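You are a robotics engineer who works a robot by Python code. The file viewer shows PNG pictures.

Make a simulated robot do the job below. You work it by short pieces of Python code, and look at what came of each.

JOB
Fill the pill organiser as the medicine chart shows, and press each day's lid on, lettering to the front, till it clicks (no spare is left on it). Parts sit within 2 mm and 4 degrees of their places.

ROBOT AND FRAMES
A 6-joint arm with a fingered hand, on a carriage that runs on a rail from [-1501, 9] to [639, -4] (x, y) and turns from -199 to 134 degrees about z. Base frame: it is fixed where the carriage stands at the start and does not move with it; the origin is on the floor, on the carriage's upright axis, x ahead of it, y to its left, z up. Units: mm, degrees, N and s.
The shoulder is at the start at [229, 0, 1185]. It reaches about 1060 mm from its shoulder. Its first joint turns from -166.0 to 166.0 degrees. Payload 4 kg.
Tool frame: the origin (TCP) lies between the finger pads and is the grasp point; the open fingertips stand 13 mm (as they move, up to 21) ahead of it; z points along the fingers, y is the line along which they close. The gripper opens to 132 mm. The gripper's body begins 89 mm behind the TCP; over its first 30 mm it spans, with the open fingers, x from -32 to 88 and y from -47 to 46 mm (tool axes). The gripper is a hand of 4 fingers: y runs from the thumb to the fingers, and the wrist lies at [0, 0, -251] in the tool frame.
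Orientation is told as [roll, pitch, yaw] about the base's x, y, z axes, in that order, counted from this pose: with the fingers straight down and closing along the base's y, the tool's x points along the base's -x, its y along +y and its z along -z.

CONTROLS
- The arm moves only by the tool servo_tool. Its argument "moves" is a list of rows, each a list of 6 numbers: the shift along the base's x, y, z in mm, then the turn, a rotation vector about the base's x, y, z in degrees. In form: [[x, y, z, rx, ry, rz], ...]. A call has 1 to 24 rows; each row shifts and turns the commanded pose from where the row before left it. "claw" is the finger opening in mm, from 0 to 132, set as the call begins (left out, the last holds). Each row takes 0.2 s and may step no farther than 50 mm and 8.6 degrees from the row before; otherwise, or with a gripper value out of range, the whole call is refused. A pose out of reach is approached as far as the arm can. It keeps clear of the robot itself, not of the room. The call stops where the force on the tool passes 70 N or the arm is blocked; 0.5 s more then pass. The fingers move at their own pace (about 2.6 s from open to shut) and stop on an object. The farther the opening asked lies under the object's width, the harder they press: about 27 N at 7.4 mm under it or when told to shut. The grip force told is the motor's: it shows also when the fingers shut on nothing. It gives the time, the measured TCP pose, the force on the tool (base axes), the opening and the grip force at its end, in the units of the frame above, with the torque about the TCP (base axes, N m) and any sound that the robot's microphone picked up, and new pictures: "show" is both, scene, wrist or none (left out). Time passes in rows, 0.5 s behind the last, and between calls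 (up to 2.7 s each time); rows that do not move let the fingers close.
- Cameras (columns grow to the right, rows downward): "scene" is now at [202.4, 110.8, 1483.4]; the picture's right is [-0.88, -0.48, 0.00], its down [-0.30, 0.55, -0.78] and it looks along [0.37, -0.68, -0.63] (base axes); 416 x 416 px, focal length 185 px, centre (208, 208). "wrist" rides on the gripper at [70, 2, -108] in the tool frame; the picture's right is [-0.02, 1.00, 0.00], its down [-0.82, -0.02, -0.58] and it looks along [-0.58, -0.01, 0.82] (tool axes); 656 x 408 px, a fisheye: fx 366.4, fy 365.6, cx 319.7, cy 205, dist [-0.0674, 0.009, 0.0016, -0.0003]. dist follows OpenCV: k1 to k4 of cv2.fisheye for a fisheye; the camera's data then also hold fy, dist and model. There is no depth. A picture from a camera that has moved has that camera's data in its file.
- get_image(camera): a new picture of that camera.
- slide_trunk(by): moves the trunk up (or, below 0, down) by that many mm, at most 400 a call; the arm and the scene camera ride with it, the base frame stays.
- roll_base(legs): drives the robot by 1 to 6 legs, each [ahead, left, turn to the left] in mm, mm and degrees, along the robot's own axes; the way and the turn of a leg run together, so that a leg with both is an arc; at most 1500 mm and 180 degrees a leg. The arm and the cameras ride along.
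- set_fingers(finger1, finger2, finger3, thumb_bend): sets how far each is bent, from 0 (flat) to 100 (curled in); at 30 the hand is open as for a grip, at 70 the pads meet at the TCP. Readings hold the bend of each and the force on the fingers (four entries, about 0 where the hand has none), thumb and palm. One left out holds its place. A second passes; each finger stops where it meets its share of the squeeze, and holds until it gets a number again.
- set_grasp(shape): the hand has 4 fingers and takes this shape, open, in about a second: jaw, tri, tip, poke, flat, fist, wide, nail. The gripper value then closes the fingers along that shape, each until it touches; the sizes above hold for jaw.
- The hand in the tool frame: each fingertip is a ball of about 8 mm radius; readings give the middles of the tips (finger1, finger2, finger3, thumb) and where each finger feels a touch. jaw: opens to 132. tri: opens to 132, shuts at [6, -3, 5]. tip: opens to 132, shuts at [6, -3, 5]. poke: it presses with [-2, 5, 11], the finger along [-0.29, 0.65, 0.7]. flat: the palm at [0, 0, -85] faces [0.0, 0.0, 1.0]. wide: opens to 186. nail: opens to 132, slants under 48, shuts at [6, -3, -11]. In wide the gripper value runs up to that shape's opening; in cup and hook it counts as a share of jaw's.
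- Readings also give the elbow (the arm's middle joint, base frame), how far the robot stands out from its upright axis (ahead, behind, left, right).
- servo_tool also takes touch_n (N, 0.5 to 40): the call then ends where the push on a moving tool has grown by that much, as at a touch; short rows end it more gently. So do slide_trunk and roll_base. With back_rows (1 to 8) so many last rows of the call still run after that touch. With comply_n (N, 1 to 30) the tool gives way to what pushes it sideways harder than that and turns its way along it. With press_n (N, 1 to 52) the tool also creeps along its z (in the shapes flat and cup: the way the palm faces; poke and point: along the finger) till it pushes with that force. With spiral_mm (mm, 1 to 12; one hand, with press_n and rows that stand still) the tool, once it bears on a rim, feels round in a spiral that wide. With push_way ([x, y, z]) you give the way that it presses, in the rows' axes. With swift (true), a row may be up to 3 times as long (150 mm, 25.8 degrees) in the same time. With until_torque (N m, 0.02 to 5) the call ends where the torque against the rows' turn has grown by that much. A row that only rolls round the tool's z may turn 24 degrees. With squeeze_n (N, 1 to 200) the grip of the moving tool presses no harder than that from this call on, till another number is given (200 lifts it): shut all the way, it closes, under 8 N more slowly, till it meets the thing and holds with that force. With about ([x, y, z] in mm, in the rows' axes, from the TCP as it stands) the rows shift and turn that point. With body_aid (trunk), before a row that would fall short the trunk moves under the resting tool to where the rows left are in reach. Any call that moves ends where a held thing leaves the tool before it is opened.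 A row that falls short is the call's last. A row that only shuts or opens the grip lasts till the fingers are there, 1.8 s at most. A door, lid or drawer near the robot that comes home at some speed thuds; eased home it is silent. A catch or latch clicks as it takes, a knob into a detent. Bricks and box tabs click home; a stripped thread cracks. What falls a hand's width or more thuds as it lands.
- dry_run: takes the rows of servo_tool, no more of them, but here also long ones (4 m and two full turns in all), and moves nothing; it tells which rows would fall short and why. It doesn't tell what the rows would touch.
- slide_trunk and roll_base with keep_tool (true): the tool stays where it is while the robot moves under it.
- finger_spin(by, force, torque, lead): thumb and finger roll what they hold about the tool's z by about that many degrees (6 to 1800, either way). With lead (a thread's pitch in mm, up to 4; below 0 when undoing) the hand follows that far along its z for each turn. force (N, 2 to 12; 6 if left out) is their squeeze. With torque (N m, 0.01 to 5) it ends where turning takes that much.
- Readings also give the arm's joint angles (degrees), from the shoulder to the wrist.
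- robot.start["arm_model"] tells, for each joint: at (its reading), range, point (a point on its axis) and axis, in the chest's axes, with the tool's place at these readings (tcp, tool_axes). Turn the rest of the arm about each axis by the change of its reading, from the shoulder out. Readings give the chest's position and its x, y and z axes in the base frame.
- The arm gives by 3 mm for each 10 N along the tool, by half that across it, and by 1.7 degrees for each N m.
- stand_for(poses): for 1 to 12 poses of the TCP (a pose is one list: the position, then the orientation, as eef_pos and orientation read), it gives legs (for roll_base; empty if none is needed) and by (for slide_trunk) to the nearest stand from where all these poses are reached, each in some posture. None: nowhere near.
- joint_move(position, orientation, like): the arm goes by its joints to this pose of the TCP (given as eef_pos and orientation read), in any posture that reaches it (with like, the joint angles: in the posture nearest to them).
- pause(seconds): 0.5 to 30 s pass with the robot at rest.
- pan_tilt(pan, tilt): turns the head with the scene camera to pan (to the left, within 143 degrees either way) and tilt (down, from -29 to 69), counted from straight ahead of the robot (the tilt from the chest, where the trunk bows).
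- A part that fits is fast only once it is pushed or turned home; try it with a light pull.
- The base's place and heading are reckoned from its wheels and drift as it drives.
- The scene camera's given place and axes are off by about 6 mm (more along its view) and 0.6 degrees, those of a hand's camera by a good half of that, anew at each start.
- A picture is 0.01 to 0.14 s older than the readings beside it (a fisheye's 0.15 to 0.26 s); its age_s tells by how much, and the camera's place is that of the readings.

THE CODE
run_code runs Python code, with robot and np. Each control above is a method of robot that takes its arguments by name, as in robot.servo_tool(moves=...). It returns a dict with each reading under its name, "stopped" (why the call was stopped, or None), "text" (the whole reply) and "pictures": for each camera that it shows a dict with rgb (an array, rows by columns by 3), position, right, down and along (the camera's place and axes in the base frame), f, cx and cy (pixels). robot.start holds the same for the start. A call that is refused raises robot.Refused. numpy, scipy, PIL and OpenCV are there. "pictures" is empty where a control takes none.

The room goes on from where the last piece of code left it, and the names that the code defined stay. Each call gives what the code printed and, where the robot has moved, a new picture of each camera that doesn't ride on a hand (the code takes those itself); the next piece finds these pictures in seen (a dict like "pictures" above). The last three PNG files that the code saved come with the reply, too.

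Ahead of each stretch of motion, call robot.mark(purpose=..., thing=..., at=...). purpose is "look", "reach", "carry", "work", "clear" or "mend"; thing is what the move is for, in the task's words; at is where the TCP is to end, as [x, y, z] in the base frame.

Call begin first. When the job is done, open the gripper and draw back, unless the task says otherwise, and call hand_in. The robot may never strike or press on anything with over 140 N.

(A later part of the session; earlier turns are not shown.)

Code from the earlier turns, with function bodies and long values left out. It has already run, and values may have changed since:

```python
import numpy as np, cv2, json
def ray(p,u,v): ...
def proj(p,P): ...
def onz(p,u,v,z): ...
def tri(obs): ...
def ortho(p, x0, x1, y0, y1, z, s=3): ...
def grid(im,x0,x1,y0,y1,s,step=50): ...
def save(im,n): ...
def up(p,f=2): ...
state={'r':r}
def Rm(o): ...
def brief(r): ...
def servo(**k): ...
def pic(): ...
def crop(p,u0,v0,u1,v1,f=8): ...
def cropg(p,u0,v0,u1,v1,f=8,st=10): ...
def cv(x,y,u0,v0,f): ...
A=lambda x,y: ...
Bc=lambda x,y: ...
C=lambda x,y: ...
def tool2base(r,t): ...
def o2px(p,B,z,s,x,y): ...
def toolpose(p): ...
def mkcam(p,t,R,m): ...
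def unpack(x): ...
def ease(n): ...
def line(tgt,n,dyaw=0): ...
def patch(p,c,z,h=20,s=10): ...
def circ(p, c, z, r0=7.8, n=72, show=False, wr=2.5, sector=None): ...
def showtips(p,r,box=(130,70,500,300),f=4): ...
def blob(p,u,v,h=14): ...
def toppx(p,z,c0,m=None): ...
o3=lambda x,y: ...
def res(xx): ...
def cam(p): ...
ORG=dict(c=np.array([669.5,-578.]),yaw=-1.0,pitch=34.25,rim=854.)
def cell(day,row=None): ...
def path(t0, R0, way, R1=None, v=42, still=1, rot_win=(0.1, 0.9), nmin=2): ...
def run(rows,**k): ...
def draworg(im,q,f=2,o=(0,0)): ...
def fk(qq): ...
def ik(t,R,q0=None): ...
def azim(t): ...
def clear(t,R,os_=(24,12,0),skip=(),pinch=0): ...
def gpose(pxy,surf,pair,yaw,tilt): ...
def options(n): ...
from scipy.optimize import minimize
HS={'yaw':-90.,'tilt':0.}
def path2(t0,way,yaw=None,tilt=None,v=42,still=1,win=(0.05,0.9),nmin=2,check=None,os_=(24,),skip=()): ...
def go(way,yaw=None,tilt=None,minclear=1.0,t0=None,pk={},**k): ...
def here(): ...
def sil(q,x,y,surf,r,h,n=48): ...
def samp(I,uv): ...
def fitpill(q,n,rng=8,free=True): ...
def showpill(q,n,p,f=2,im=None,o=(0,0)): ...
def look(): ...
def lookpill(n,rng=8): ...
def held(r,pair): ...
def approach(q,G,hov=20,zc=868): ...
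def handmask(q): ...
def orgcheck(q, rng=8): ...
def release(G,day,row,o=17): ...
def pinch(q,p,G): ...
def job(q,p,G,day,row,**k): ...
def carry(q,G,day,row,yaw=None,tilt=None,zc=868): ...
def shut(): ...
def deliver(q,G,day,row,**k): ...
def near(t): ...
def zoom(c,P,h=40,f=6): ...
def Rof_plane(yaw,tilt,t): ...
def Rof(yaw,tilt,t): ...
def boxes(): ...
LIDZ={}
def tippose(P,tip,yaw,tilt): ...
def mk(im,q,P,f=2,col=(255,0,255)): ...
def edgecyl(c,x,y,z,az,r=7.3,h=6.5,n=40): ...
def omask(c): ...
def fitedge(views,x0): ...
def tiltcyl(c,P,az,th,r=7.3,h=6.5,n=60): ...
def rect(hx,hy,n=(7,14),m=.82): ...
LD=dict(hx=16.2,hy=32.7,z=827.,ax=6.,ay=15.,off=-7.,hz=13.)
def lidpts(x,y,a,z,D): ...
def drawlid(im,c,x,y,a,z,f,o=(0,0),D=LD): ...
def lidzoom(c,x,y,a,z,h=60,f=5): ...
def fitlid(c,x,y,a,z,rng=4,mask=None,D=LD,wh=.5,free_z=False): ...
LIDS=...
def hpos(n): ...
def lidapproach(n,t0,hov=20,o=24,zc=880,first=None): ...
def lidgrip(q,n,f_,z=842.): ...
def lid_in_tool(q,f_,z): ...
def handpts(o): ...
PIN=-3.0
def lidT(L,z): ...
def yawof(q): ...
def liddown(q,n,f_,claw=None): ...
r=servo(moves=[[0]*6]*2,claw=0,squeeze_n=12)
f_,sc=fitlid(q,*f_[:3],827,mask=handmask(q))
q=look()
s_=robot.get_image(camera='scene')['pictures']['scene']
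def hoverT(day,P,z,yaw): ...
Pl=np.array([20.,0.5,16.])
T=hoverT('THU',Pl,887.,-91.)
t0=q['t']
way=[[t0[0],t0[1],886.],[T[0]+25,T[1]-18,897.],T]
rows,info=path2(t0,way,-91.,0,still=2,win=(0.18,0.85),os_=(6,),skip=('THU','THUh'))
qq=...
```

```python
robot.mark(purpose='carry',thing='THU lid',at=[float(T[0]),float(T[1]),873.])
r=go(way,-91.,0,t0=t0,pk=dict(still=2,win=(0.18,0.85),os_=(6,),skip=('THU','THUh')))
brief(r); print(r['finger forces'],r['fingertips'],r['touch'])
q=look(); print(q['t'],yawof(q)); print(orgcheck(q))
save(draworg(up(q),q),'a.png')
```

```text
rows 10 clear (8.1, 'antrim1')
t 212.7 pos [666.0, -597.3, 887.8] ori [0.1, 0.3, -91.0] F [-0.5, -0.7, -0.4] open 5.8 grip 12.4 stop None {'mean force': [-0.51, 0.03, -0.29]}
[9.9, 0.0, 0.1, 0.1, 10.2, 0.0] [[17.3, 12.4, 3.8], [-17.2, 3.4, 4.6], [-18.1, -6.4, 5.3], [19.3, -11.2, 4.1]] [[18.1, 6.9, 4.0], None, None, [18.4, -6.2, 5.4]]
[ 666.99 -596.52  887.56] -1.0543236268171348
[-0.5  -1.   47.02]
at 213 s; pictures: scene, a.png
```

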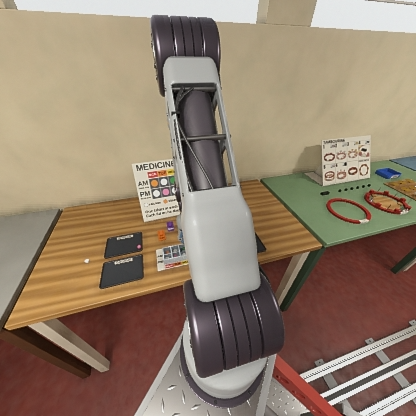

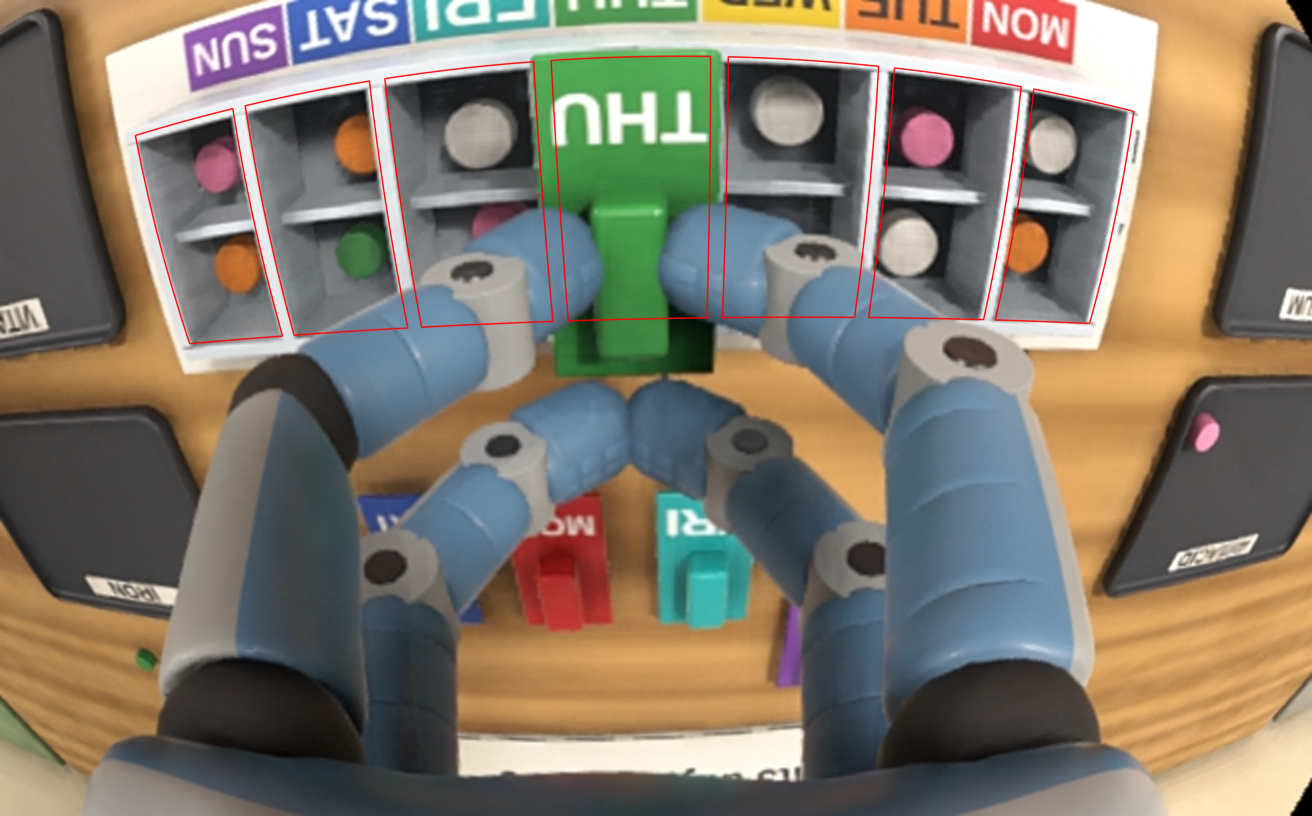

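```python
def lidmask(q,x,y,a,z,grow=1.5):
    m=np.zeros(q['rgb'].shape[:2],np.uint8); a_=np.radians(a); R2=np.array([[np.cos(a_),-np.sin(a_)],[np.sin(a_),np.cos(a_)]])
    for hx,hy,off,z0,z1 in ((16.2+grow,32.7+grow,0,z-3,z),(6+grow,14.5+grow,-7,z,z+13)):
        P,_=rect(hx,hy); P=(P+[0,off])@R2.T+[x,y]
        uv=np.vstack([proj(q,np.c_[P,np.full(len(P),zz)]) for zz in (z0,z1)])
        cv2.fillConvexPoly(m,cv2.convexHull(uv.astype(np.int32)),1)
    return m
def orgfit(q,m,free_z=False,rng=2,days=range(7)):
    g=q['rgb'].astype(np.float32).mean(-1,keepdims=True)
    A0=[];N0=[]
    for i in days:
        cx=(3-i)*ORG['pitch']
        for s in (-1,1):
            for y in np.linspace(-26,26,20): A0.append((cx+s*15.4,y)); N0.append((s,0))
            for x in np.linspace(-12,12,14): A0.append((cx+x,s*29.3)); N0.append((0,s))
    A0=np.array(A0);N0=np.array(N0,float)
    def geo(p):
        a=np.radians(p[2]); R2=np.array([[np.cos(a),-np.sin(a)],[np.sin(a),np.cos(a)]]); Z=np.full(len(A0),ORG['rim']+(p[3] if free_z else 0))
        return A0@R2.T+p[:2],N0@R2.T,Z
    p0=np.r_[ORG['c'],ORG['yaw'],0]; A_,N_,Z=geo(p0); u=proj(q,np.c_[A_,Z]); ok=(u[:,0]>8)&(u[:,0]<647)&(u[:,1]>8)&(u[:,1]<399)
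    md=cv2.dilate(m,np.ones((7,7),np.uint8)); ok[ok]=md[u[ok,1].astype(int),u[ok,0].astype(int)]==0
    def sc(p,d=.6):
        A_,N_,Z=geo(p); u1=proj(q,np.c_[A_+N_*d,Z][ok]); u0=proj(q,np.c_[A_-N_*d,Z][ok])
        return -np.clip(samp(g,u1)-samp(g,u0),-70,70).mean()
    b=min((sc(p0+[i,j,0,0],.9),i,j) for i in np.arange(-rng,rng+.1,.5) for j in np.arange(-rng,rng+.1,.5)); p0=p0+[b[1],b[2],0,0]
    s=minimize(sc,p0,method='Nelder-Mead',options=dict(initial_simplex=p0+np.vstack([np.zeros(4),np.diag([.4,.4,.3,.5])]),xatol=.01,fatol=1e-3))
    return s.x,-s.fun,int(ok.sum())
hm=handmask(q); c0=q['t']+q['R']@Pl
for fz in (False,True):
    f_,sc_=fitlid(q,c0[0],c0[1],yawof(q),c0[2],rng=2,mask=hm,free_z=fz); print('lid',f_,sc_,lid_in_tool(q,f_,c0[2]+(f_[3] if fz else 0)))
f_,sc_=fitlid(q,c0[0],c0[1],yawof(q),c0[2],rng=2,mask=hm)
m=hm|lidmask(q,f_[0],f_[1],f_[2],c0[2])
for fz in (False,True): print('org',orgfit(q,m,fz))
save(lidzoom(q,f_[0],f_[1],f_[2],c0[2],h=100,f=5),'a.png')
save(draworg(crop(q,170,0,460,200,5),q,5,(170,0)),'b.png')
```

```text
lid [ 668.09 -576.62   -0.64   -0.03] -4.07706498279989 (array([19.85,  0.7 , 16.  ]), np.float64(0.41752804638946106))
lid [ 668.04 -576.66   -0.93   -0.92] -4.113637962977431 (array([19.8 ,  0.64, 16.92]), np.float64(0.12637357918452619))
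org (array([ 667.85, -577.42,   -0.67,    0.05]), np.float64(58.07390213012695), 296)
org (array([ 667.95, -578.13,   -0.7 ,   -1.23]), np.float64(67.32730865478516), 296)
at 213 s; pictures: a.png, b.png
```

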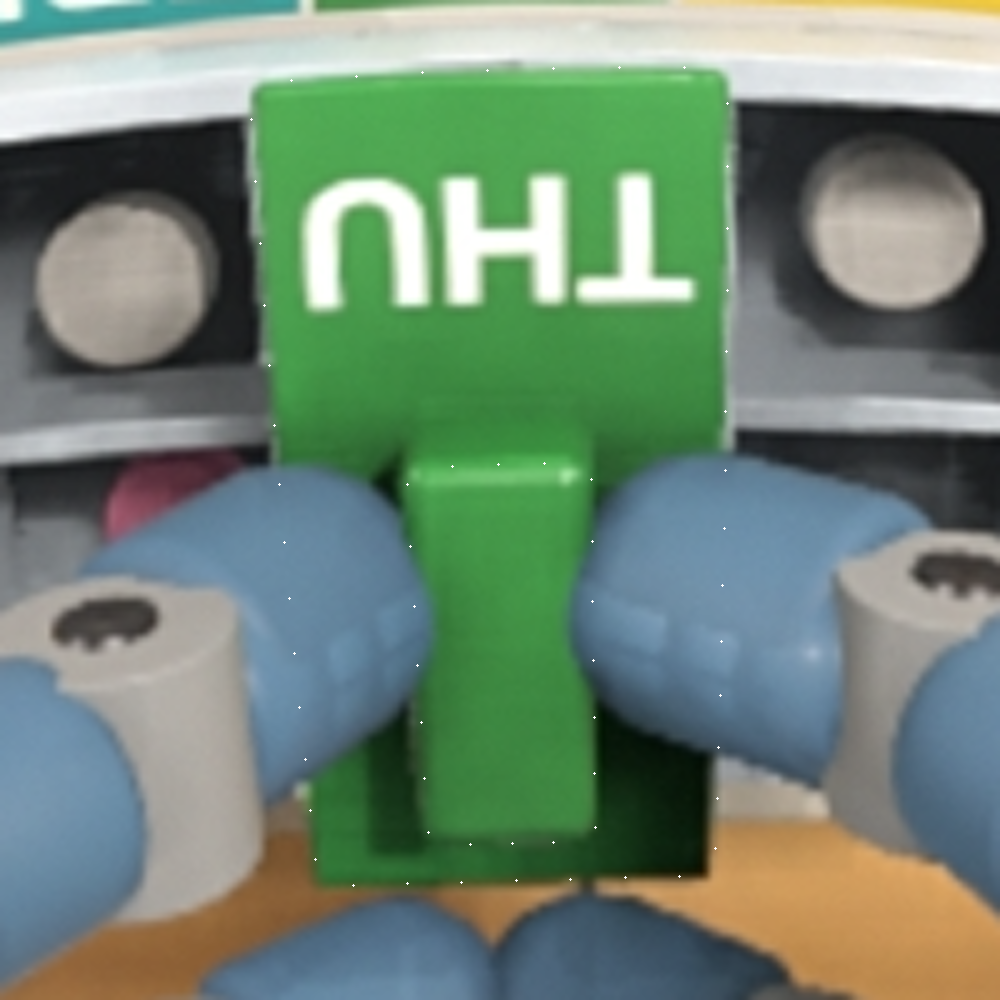

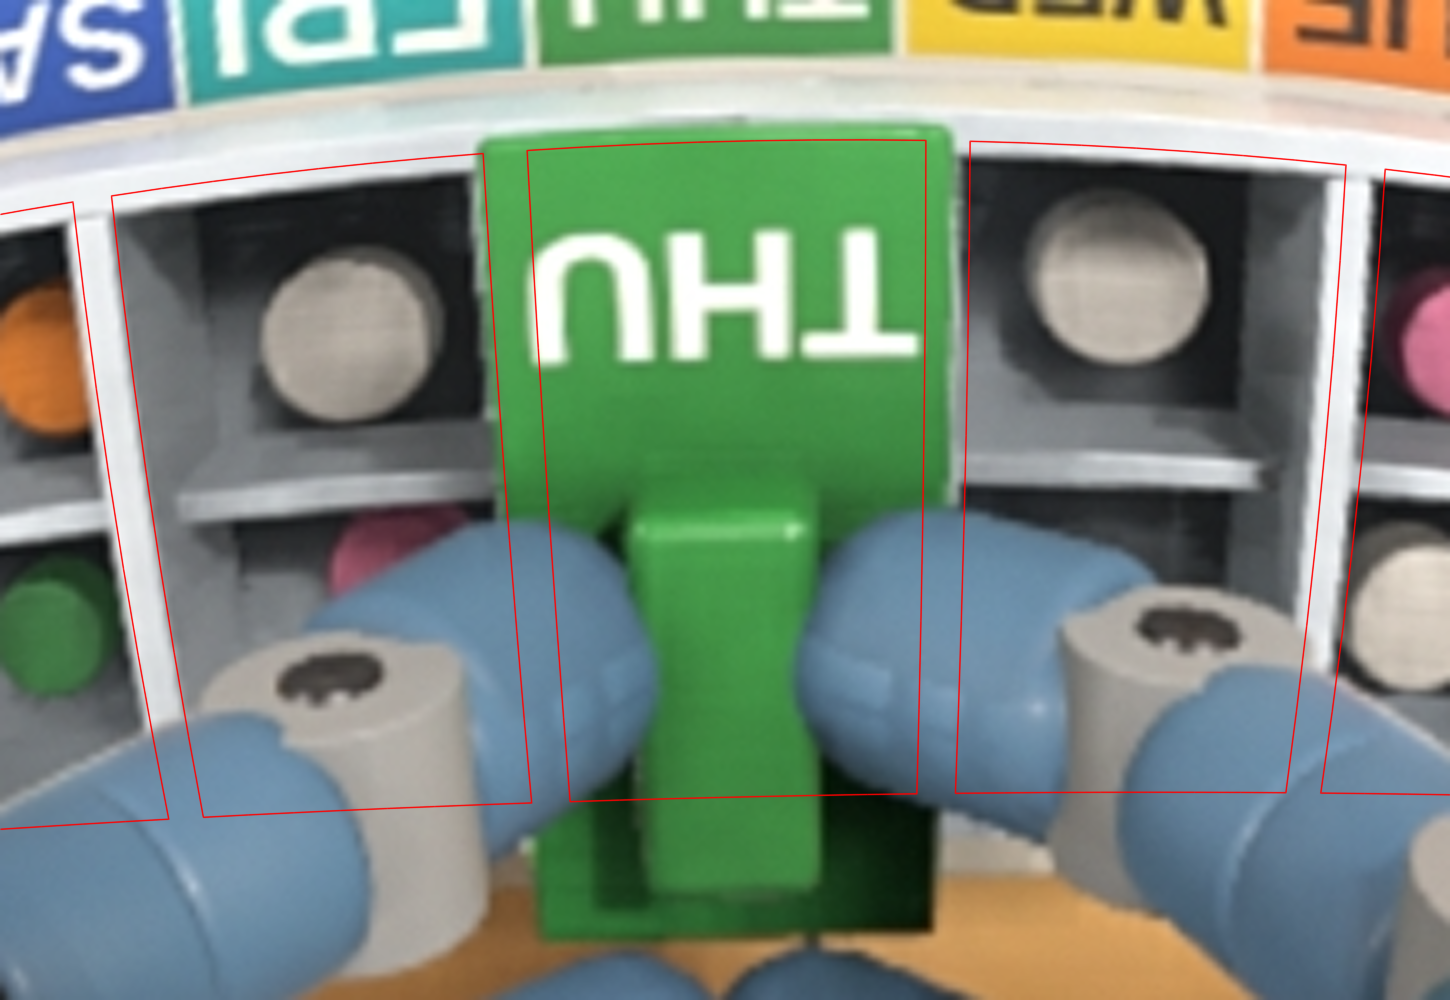

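```python
ORG['c']=np.array([667.9,-577.7]); ORG['yaw']=-0.7
robot.mark(purpose='carry',thing='THU lid',at=[666.8,-597.7,873.])
r=servo(moves=[[-.15,-1.2,-4.5,0,0,0],[0,0,-3.5,0,0,0]]+[[0,0,-1.5,0,0,0]]*7,touch_n=3)
brief(r); print(r['finger forces'],r['fingertips'],r['touch'],r['moment']); print(r['text'][:300])
q=look(); print(q['t'],yawof(q))
save(draworg(up(q),q),'a.png'); save(crop(q,170,0,460,200,5),'b.png')
```

```text
t 214.9 pos [667.2, -598.4, 874.4] ori [0.0, 0.3, -90.9] F [-1.2, 0.4, 1.5] open 6.0 grip 11.9 stop stopped in row 8: the force on the tool changed by as much as was asked; the commanded pose now lies on the row's line, as far along as the tool got {}
[11.4, 0.0, 0.0, 0.0, 11.9, 0.0] [[17.3, 12.4, 3.8], [-17.2, 3.4, 4.6], [-18.1, -6.4, 5.3], [19.3, -11.2, 4.1]] [[17.8, 7.5, 4.3], None, None, [18.6, -6.7, 4.4]] [0.04, -0.02, -0.01]
time_s: 214.9
eef_pos: [667.2, -598.4, 874.4]
orientation: [0.0, 0.3, -90.9]
wrist_force: [-1.2, 0.4, 1.5]
moment: [0.04, -0.02, -0.01]
opening: 6.0
grip_force: 11.9
shape: jaw
bend: [68.0, 71.0, 71.0, 67.0]
finger forces: [11.4, 0.0, 0.0, 0.0, 11.9, 0.0]
fingertips: [[17.3, 12.4, 3.8], [-17.2, 3.4,
[ 668.3  -597.63  874.31] -0.9728416114483894
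at 215 s; pictures: scene, a.png, b.png
```

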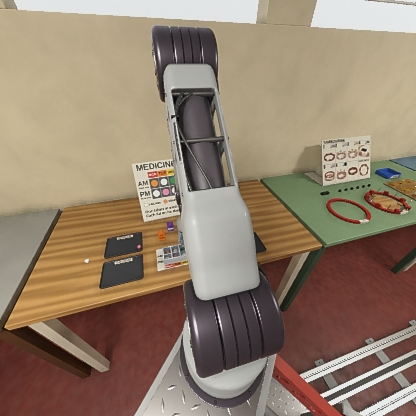

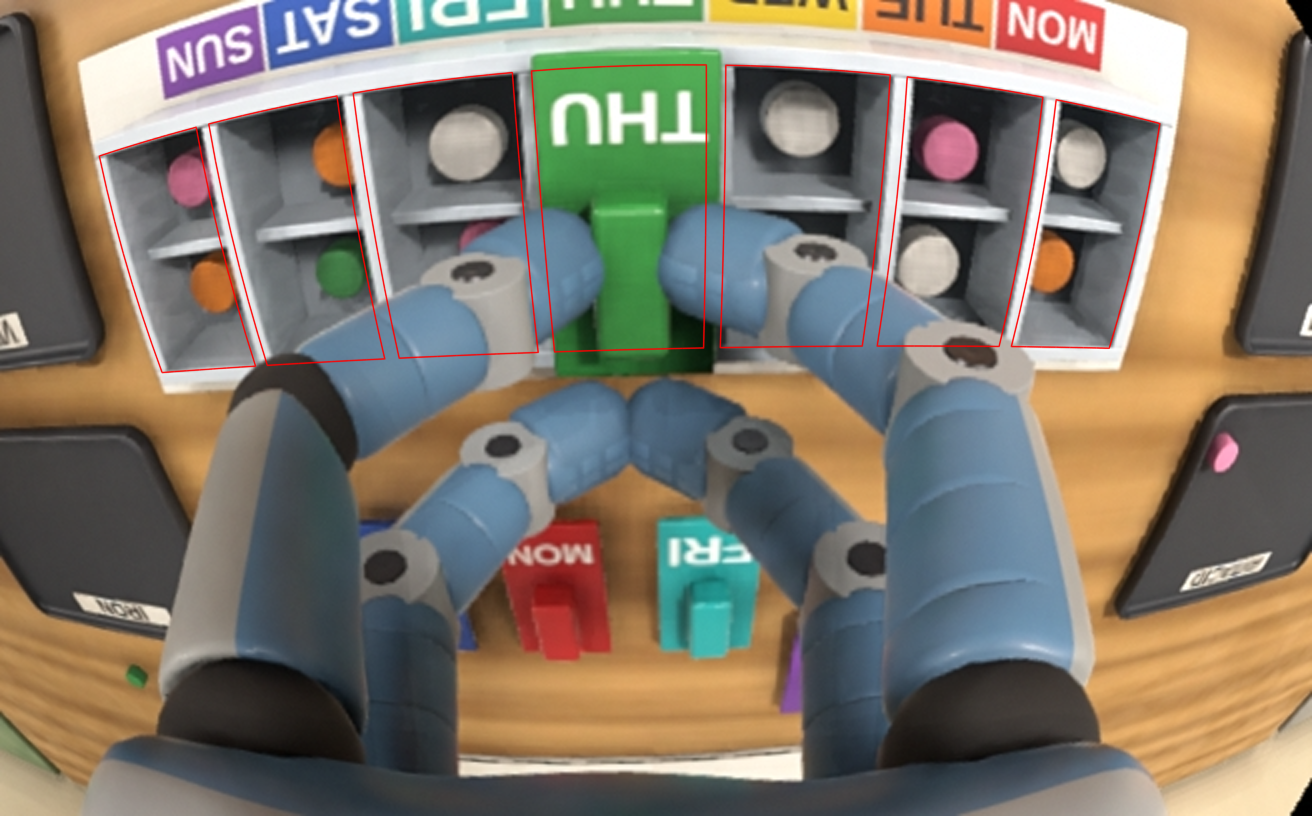

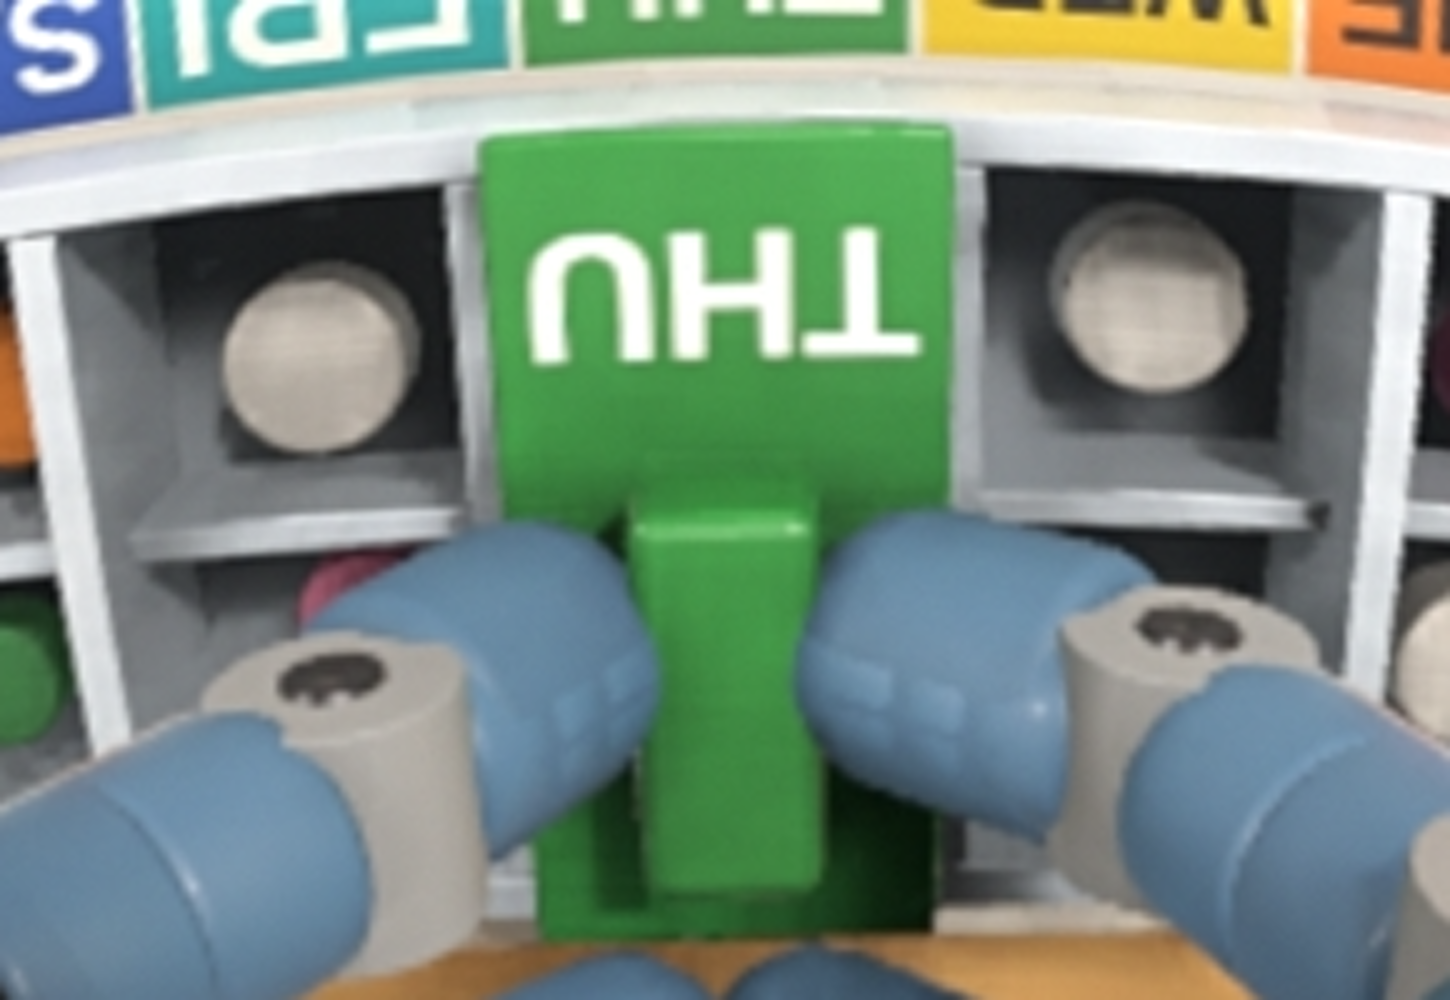

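```python
def both(q,Pl,days=range(7),extra=None,pr=True):
    hm=handmask(q); c0=q['t']+q['R']@Pl
    f_,sc_=fitlid(q,c0[0],c0[1],yawof(q),c0[2],rng=2,mask=hm)
    m=hm|lidmask(q,f_[0],f_[1],f_[2],c0[2])
    if extra is not None: m=m|extra
    o=orgfit(q,m,False,days=days); o2=orgfit(q,m,True,days=days)
    if pr: print('lid',f_[:3],round(c0[2],2),round(sc_,2),lid_in_tool(q,f_,c0[2])); print('org',o); print('orgz',o2)
    return f_,o[0],o2[0]
f_,o,o2=both(q,Pl)
```

```text
lid [ 669.27 -577.6    -1.03] 858.42 -4.07 (array([19.95,  0.6 , 16.  ]), np.float64(-0.059817349806219444))
org (array([ 669.37, -577.68,   -0.71,    0.25]), np.float64(64.63129425048828), 299)
orgz (array([ 669.35, -578.01,   -0.74,   -0.62]), np.float64(67.27218627929688), 299)
at 215 s; pictures: none, as the robot has not moved
```

```python
robot.mark(purpose='work',thing='THU lid',at=[668.3,-597.6,871.])
r=servo(moves=[[0]*6]*5,press_n=18)
brief(r); print(r['finger forces'],r['fingertips'],r['touch'],r['moment']); print([k for k in r if k not in('pictures','text')]); print(r['text'][:400])
q=look(); print(q['t'],yawof(q))
save(draworg(up(q),q),'a.png'); save(crop(q,170,0,460,200,5),'b.png')
```

```text
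t 216.0 pos [666.6, -596.2, 871.4] ori [-0.1, 0.6, -90.9] F [0.0, 1.4, 17.9] open 6.8 grip 11.9 stop None {'mean force': [0.04, 1.02, 12.56]}
[18.8, 0.0, 0.1, 0.1, 21.5, 0.1] [[18.3, 12.9, 4.2], [-17.2, 3.4, 4.6], [-18.1, -6.4, 5.3], [19.3, -11.2, 4.1]] [[18.6, 8.9, 7.0], None, None, [17.4, -8.7, 7.5]] [0.3, 0.06, -0.03]
['stopped', 'time_s', 'eef_pos', 'orientation', 'wrist_force', 'mean force', 'moment', 'opening', 'grip_force', 'shape', 'bend', 'finger forces', 'fingertips', 'touch', 'joint angles', 'elbow', "joints allow a turn about the tool's z of", 'trunk travel left (down, up)', 'robot x, y, heading', 'stands out', 'chest position', 'chest axes', 'head pan, tilt', 'heard']
time_s: 216.0
eef_pos: [666.6, -596.2, 871.4]
orientation: [-0.1, 0.6, -90.9]
wrist_force: [0.0, 1.4, 17.9]
mean force: [0.04, 1.02, 12.56]
moment: [0.3, 0.06, -0.03]
opening: 6.8
grip_force: 11.9
shape: jaw
bend: [68.0, 71.0, 71.0, 67.0]
finger forces: [18.8, 0.0, 0.1, 0.1, 21.5, 0.1]
fingertips: [[18.3, 12.9, 4.2], [-17.2, 3.4, 4.6], [-18.1, -6.4, 5.3], [19.3, -11.2, 4.1]]
touch: [[18.6, 8.9, 7.
[ 666.96 -596.96  871.92] -1.0443055217259722
at 216 s; pictures: scene, a.png, b.png
```

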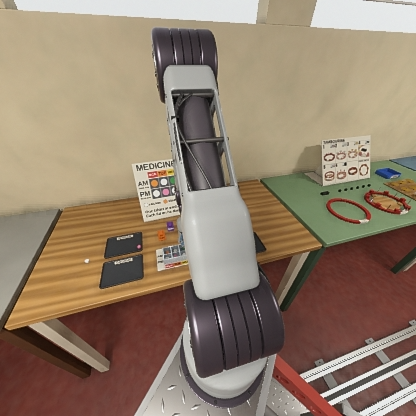

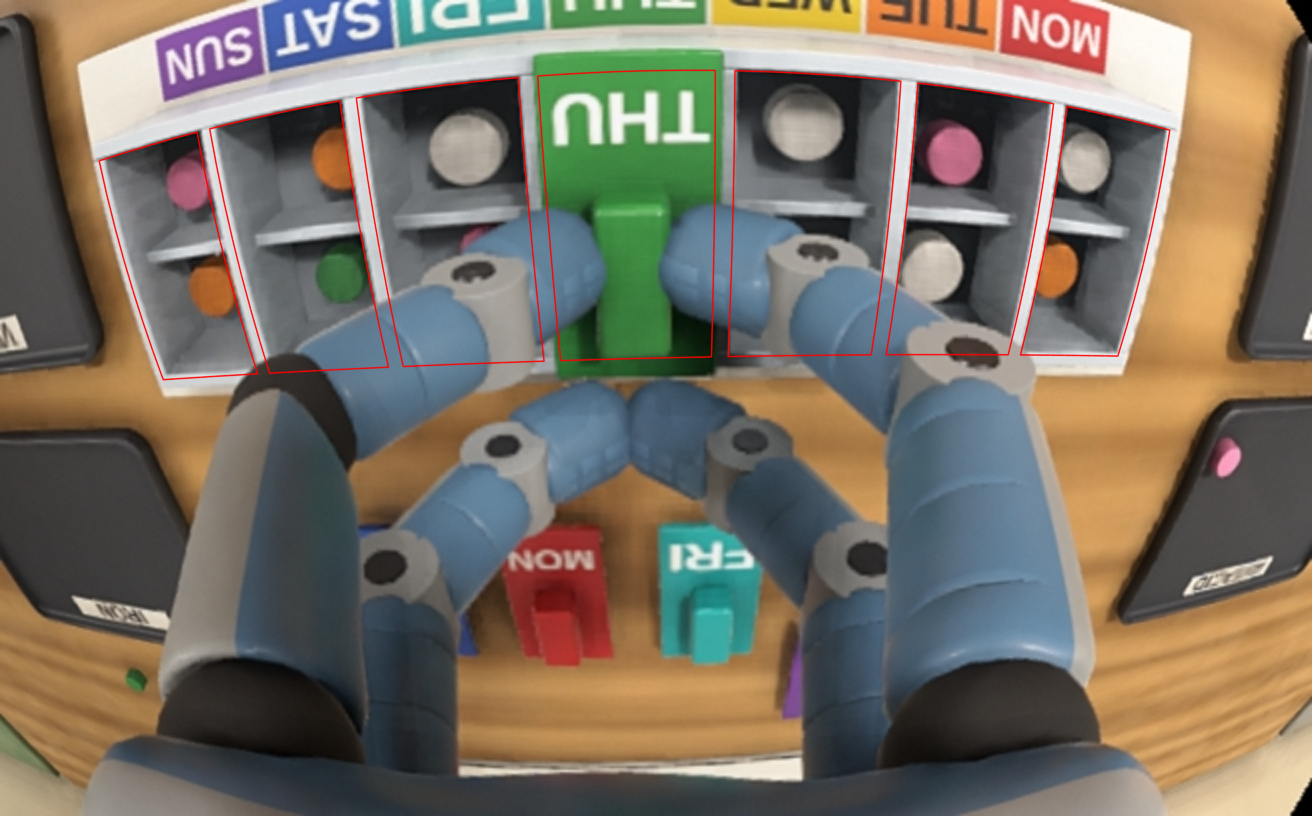

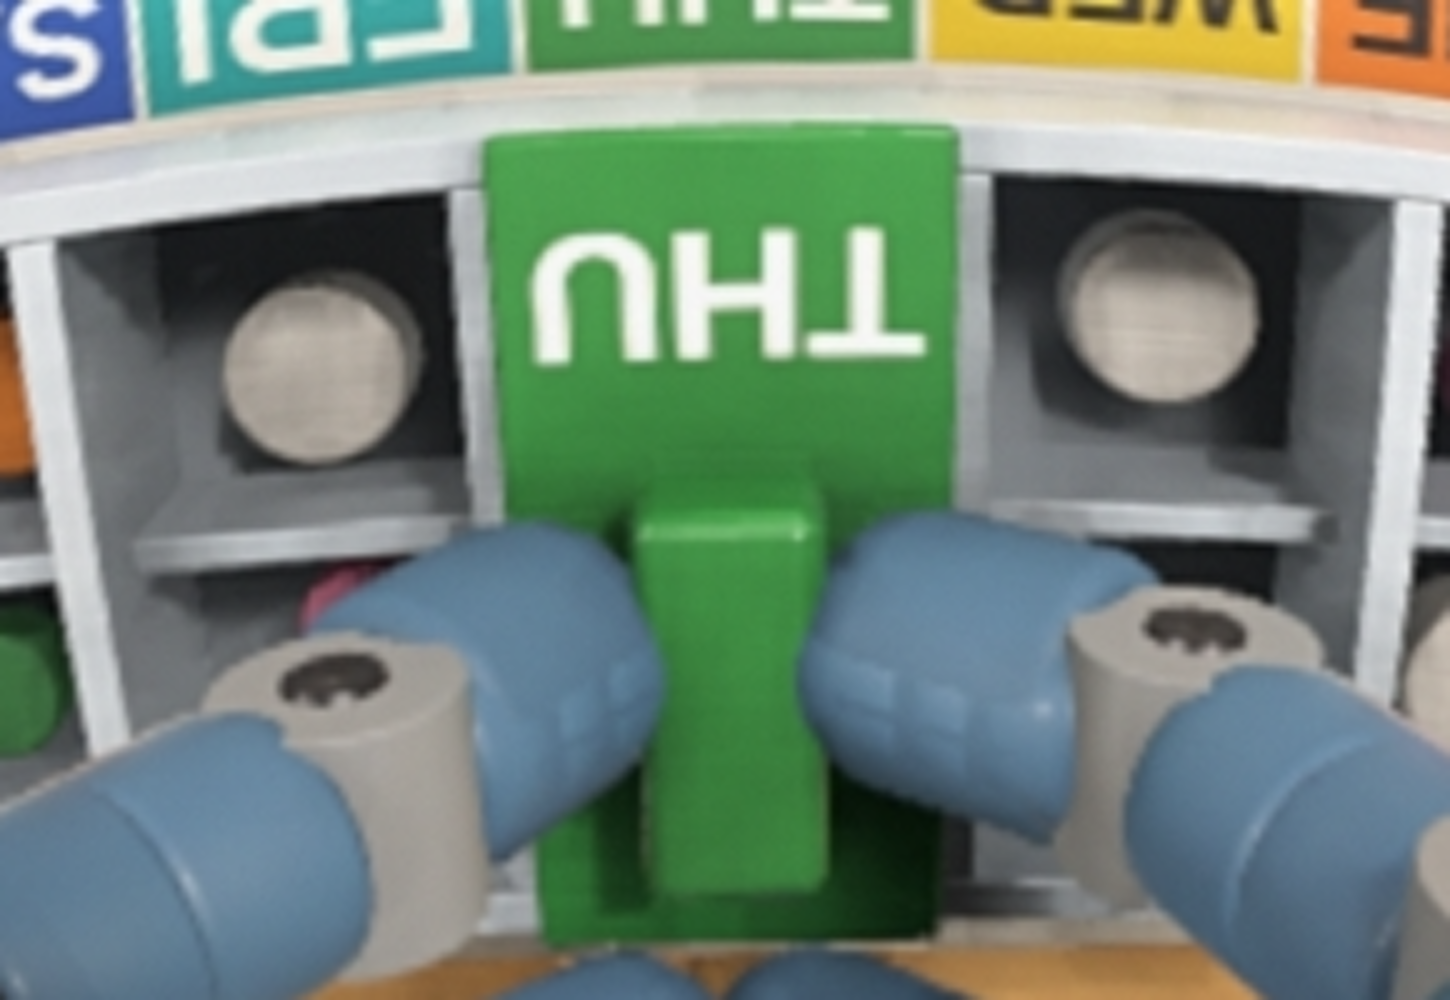

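```python
print(r['heard']); print(r['text'][-400:])
f_,o,o2=both(q,Pl)
```

```text
snap
2, -90.8]
elbow: [671.6, -473.5, 1481.4]
joints allow a turn about the tool's z of: [260.0, -80.0]
trunk travel left (down, up): [-500.0, 128.0]
robot x, y, heading: [519.3, -2.0, -45.4]
stands out: [586.0, 1692.0, 337.0, 1678.0]
chest position: [684.1, -164.6, 1184.5]
chest axes: [[0.7062, -0.708, 0.0003], [0.708, 0.7062, -0.0002], [-0.0001, 0.0004, 1.0]]
head pan, tilt: [-61.5, 39.1]
heard: snap
lid [ 668.21 -576.92   -0.96] 856.11 -4.05 (array([19.91,  0.91, 16.  ]), np.float64(0.08680879274717146))
org (array([ 668.06, -576.9 ,   -0.72,    0.71]), np.float64(49.997344970703125), 287)
orgz (array([ 668.45, -577.51,   -0.72,   -1.31]), np.float64(66.91120147705078), 287)
at 216 s; pictures: none, as the robot has not moved
```

```python
g=robot.get_image(camera='wrist'); print({k:v for k,v in g.items() if k not in('pictures','text')})
```

```text
{'stopped': None, 'taken': ''}
at 216 s; pictures: none, as the robot has not moved
```

```python
r=robot.pause(seconds=0.5); state['r']=r; brief(r); print(r['finger forces'],r.get('heard'))
```

```text
t 216.5 pos [666.6, -596.2, 871.4] ori [-0.1, 0.7, -90.9] F [0.5, 1.1, 17.0] open 6.8 grip 12.3 stop None {'mean force': [-0.08, 0.94, 17.75]}
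[18.8, 0.1, 0.1, 0.0, 21.3, 0.0] None
at 217 s; pictures: scene
```

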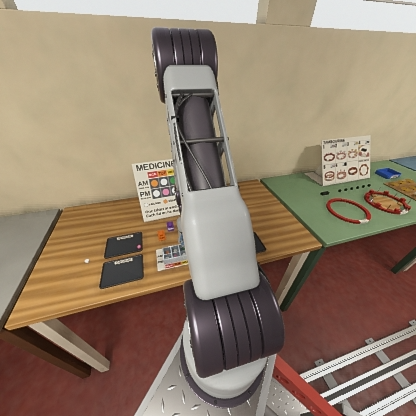

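```python
robot.mark(purpose='work',thing='THU lid',at=[667.,-597.,873.])
r=servo(moves=[[0,0,3.5,0,0,0],[0,0,2.5,0,0,0],[0,0,1.2,0,0,0],[0]*6,[0]*6])
brief(r); print(r['finger forces'],r.get('heard'),r['moment'])
q=look(); print(q['t'],yawof(q)); f_,o,o2=both(q,Pl)
save(crop(q,170,0,460,200,5),'b.png')
```

```text
t 217.6 pos [666.7, -596.0, 871.9] ori [0.0, 0.4, -91.1] F [0.8, -0.8, 0.4] open 6.3 grip 12.3 stop None {'mean force': [0.29, 0.16, 1.36]}
[11.3, 0.1, 0.0, 0.0, 11.6, 0.0] None [-0.01, 0.0, 0.0]
[ 667.03 -596.58  871.71] -1.107950887082065
lid [ 668.4  -576.62   -0.91] 855.82 -4.11 (array([19.9 ,  0.97, 16.  ]), np.float64(0.1960562028845112))
org (array([ 667.68, -576.46,   -0.73,    0.55]), np.float64(43.73937225341797), 294)
orgz (array([ 668.54, -577.39,   -0.81,   -1.98]), np.float64(67.73149108886719), 294)
at 218 s; pictures: scene, b.png
```

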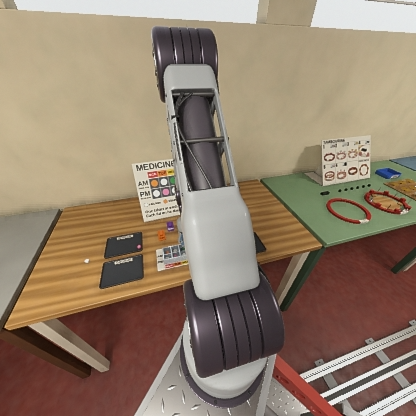

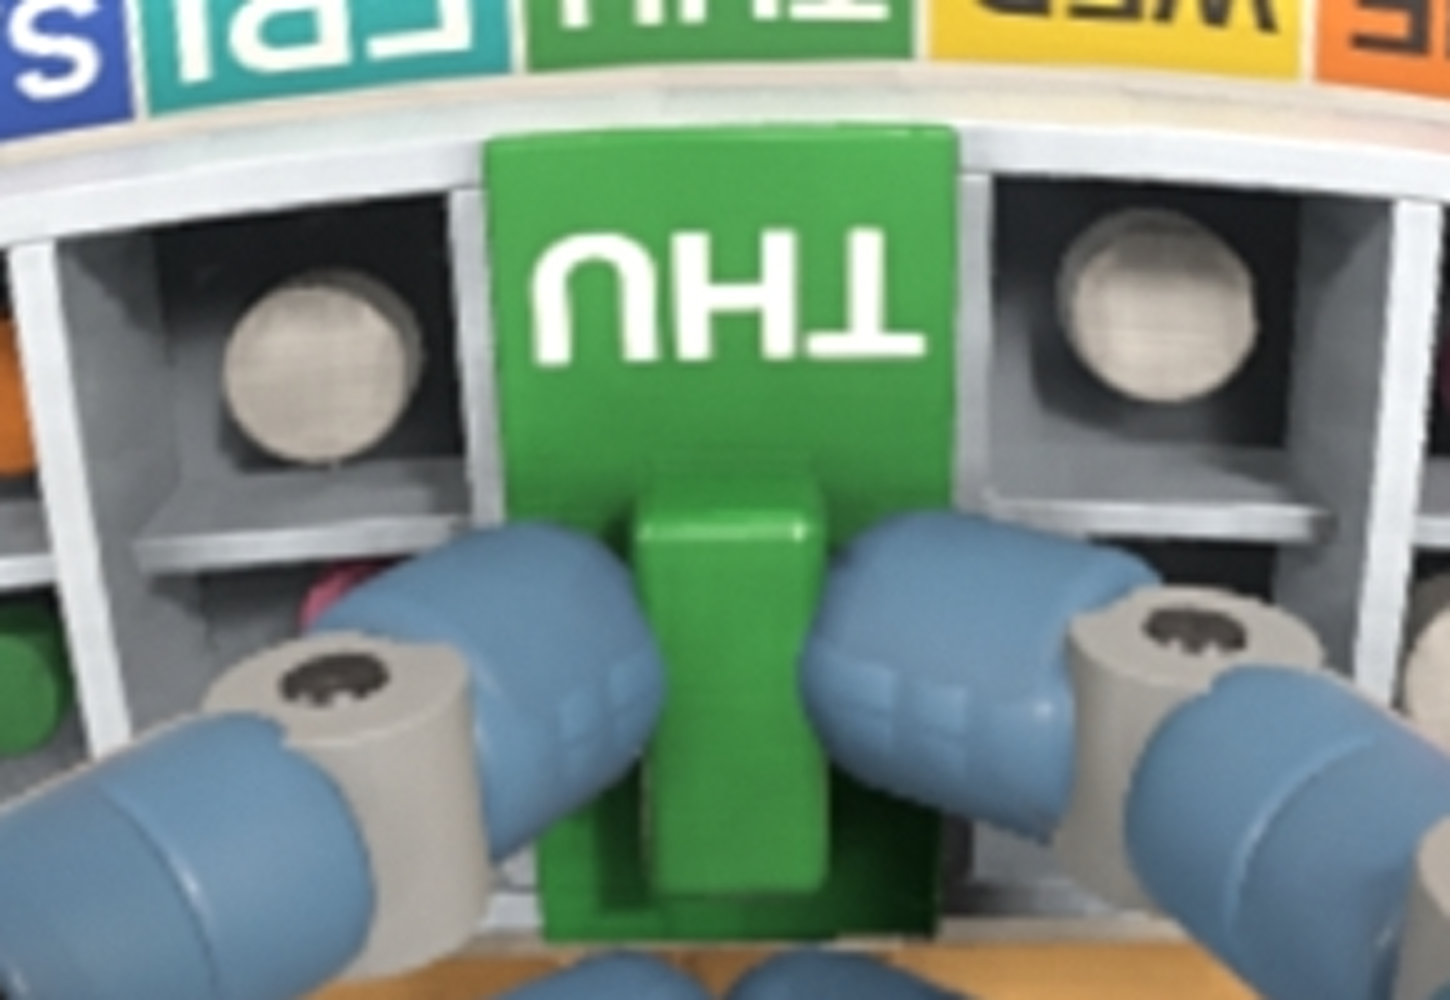

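```python
r=servo(moves=[[0,0,1.3,0,0,0],[0]*6,[0]*6,[0]*6])
brief(r); print(r['finger forces'],r.get('heard'),r['moment'])
q=look(); print(q['t'],yawof(q)); f_,o,o2=both(q,Pl)
save(crop(q,170,0,460,200,5),'b.png')
```

```text
t 218.5 pos [667.0, -597.7, 871.9] ori [0.0, 0.3, -91.0] F [0.2, 1.3, -3.7] open 6.0 grip 12.0 stop None {'mean force': [-0.54, 1.21, -3.47]}
[9.7, 0.2, 0.1, 0.0, 10.0, 0.0] None [-0.08, -0.01, -0.01]
[ 667.42 -597.48  872.02] -1.043503276545369
lid [ 668.29 -577.43   -1.16] 856.09 -4.04 (array([20.  ,  0.49, 16.  ]), np.float64(-0.1128973278860419))
org (array([ 667.52, -577.21,   -0.7 ,    0.5 ]), np.float64(39.58930969238281), 292)
orgz (array([ 668.56, -578.18,   -0.76,   -2.21]), np.float64(67.87047576904297), 292)
at 219 s; pictures: scene, b.png
```

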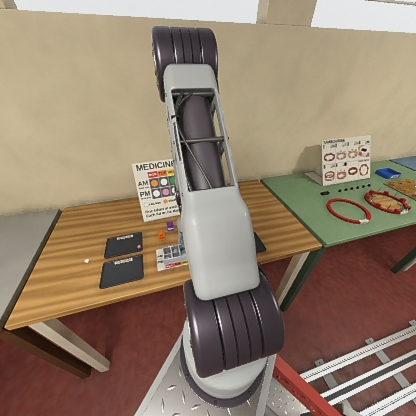

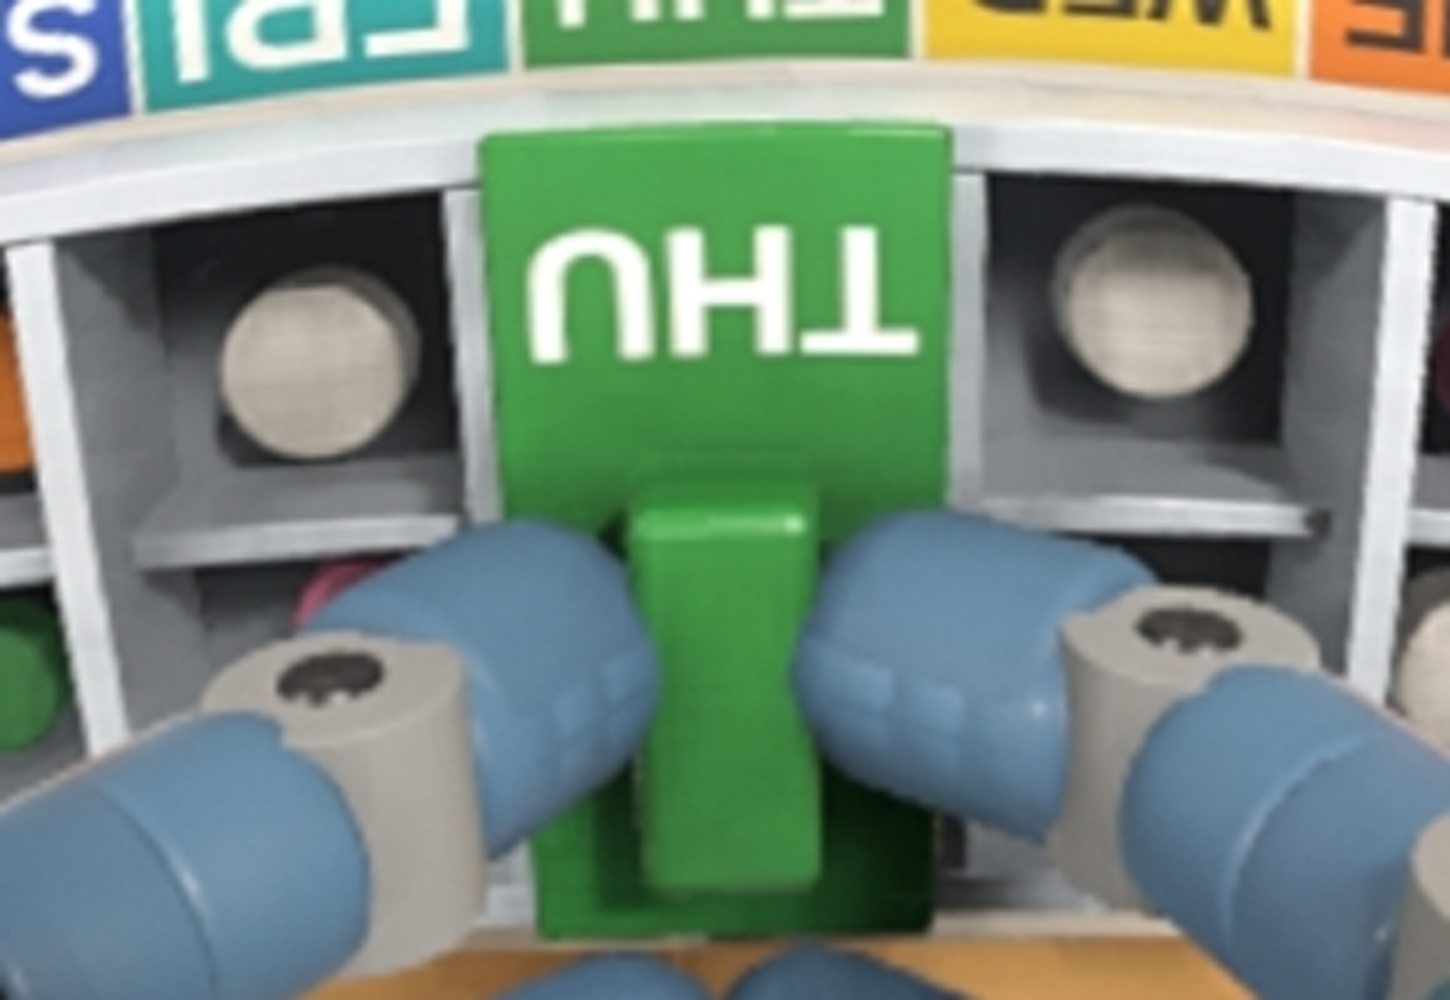

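```python
ORG['c']=np.array([668.5,-577.8]); ORG['yaw']=-0.75; ORG['rim']=852.5
ON=['THU']
def seat(n):
    c=cell(n); LIDS[n]=(float(c[0]),float(c[1]),ORG['yaw']); LIDZ[n]=858.3
    if n not in ON: ON.append(n)
seat('THU')
def nextpath(n,t0,side=0,zh=864.):
    T=lidT(LIDS[n],zh); T[:2]+=[0,1.2]
    d=T[:2]-t0[:2]; u=d/np.linalg.norm(d)
    way=[[t0[0]+side,t0[1],t0[2]+24],np.r_[t0[:2]+u*55,t0[2]+24],np.r_[T[:2]-u*8,zh+8],T]
    return way,LIDS[n][2]-90,T
way,yw,T=nextpath('WED',q['t'])
rows,info=path2(q['t'],way,yw,0,still=2,win=(0.2,0.85),os_=(17,),skip=('THU',))
print(info['n'],info['clear'],T,yw); print(np.round(info['pts'],1))
print([clear(p,R,(17,)) for p,R in zip(info['pts'],info['Rs'])])
print(np.round(ik(T,info['R']),1))
```

```text
8 (1.2, 'THUh') [ 530.55 -750.84  864.  ] -93.84576906734358
[[ 667.4 -597.5  872. ]
 [ 667.4 -597.5  881.2]
 [ 656.4 -609.8  895.4]
 [ 629.9 -639.5  894.7]
 [ 603.6 -669.   889.1]
 [ 577.3 -698.4  882.5]
 [ 551.1 -727.8  875.7]
 [ 535.3 -745.5  869.7]
 [ 530.6 -750.8  864. ]]
[(0.2, 'THU'), (2.4, 'THUh'), (10.6, 'THUh'), (24.3, 'THUh'), (38.9, 'SATh'), (29.0, 'SATh'), (22.2, 'WEDh'), (17.1, 'WEDh'), (12.9, 'WEDh')]
[  59.6   53.3   93.     0.    33.7 -100.9]
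at 219 s; pictures: none, as the robot has not moved
```

```python
def leave(prev,n,claw=17,side=0,t0=None):
    t0=q['t'] if t0 is None else t0
    robot.mark(purpose='clear',thing=prev+' lid',at=[float(t0[0]+side),float(t0[1]),float(t0[2]+9)])
    r=servo(moves=[[0,0,-.8,0,0,0],[side,0,1.8,0,0,0],[0,0,8,0,0,0]],claw=claw); print(r['finger forces'],r['opening'],r['wrist_force'],r['stopped'],r.get('heard'))
    return r
def tolid(prev,n,claw=17,side=0):
    t0=q['t'].copy(); t1=t0+[side,0,1.]
    way,yw,T=nextpath(n,t1)
    rows,info=path2(t1,way,yw,0,still=2,win=(0.2,0.85),os_=(claw,),skip=(prev,prev+'h'))
    print(info['n'],info['clear']); assert info['clear'][0]>0.5
    robot.mark(purpose='clear',thing=prev+' lid',at=[float(t1[0]),float(t1[1]),float(t1[2])])
    r=servo(moves=[[0,0,-.8,0,0,0],[side,0,1.8,0,0,0]],claw=claw); print('released',r['finger forces'],r['opening'],r['wrist_force'],r['stopped'],r.get('heard'))
    assert max(r['finger forces'])<3.5
    robot.mark(purpose='reach',thing=n+' lid',at=[float(x) for x in T])
    r=run(rows); HS['yaw']=yw; brief(r); return r
def lidlook(n):
    q=look(); L=LIDS[n]; f_,sc_=fitlid(q,L[0],L[1],L[2],827.,rng=3,mask=handmask(q)); print(n,'fit',f_,sc_,'was',L,'tool',lid_in_tool(q,f_,827.))
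    save(up(q),'a.png'); save(lidzoom(q,f_[0],f_[1],f_[2],827.,h=90,f=5),'b.png'); return q,f_
r=tolid('THU','WED')
q,f_=lidlook('WED')
```

```text
8 (10.1, 'org')
released [0.0, 0.0, 0.1, 0.0, 0.0, 0.0] 17.8 [-0.6, -1.1, 0.4] None None
t 222.4 pos [531.1, -750.7, 865.9] ori [0.2, -0.2, -93.9] F [-0.7, -0.2, -0.3] open 16.7 grip 0.1 stop None {'mean force': [-0.25, -0.17, -0.23]}
WED fit [ 531.51 -733.54   -3.73    0.04] -4.722338889385153 was (531.961433345266, -731.0848253517515, -3.8457690673435754) tool (array([17.36, -0.33, 39.26]), np.float64(0.18140394181577157))
at 222 s; pictures: scene, a.png, b.png
```

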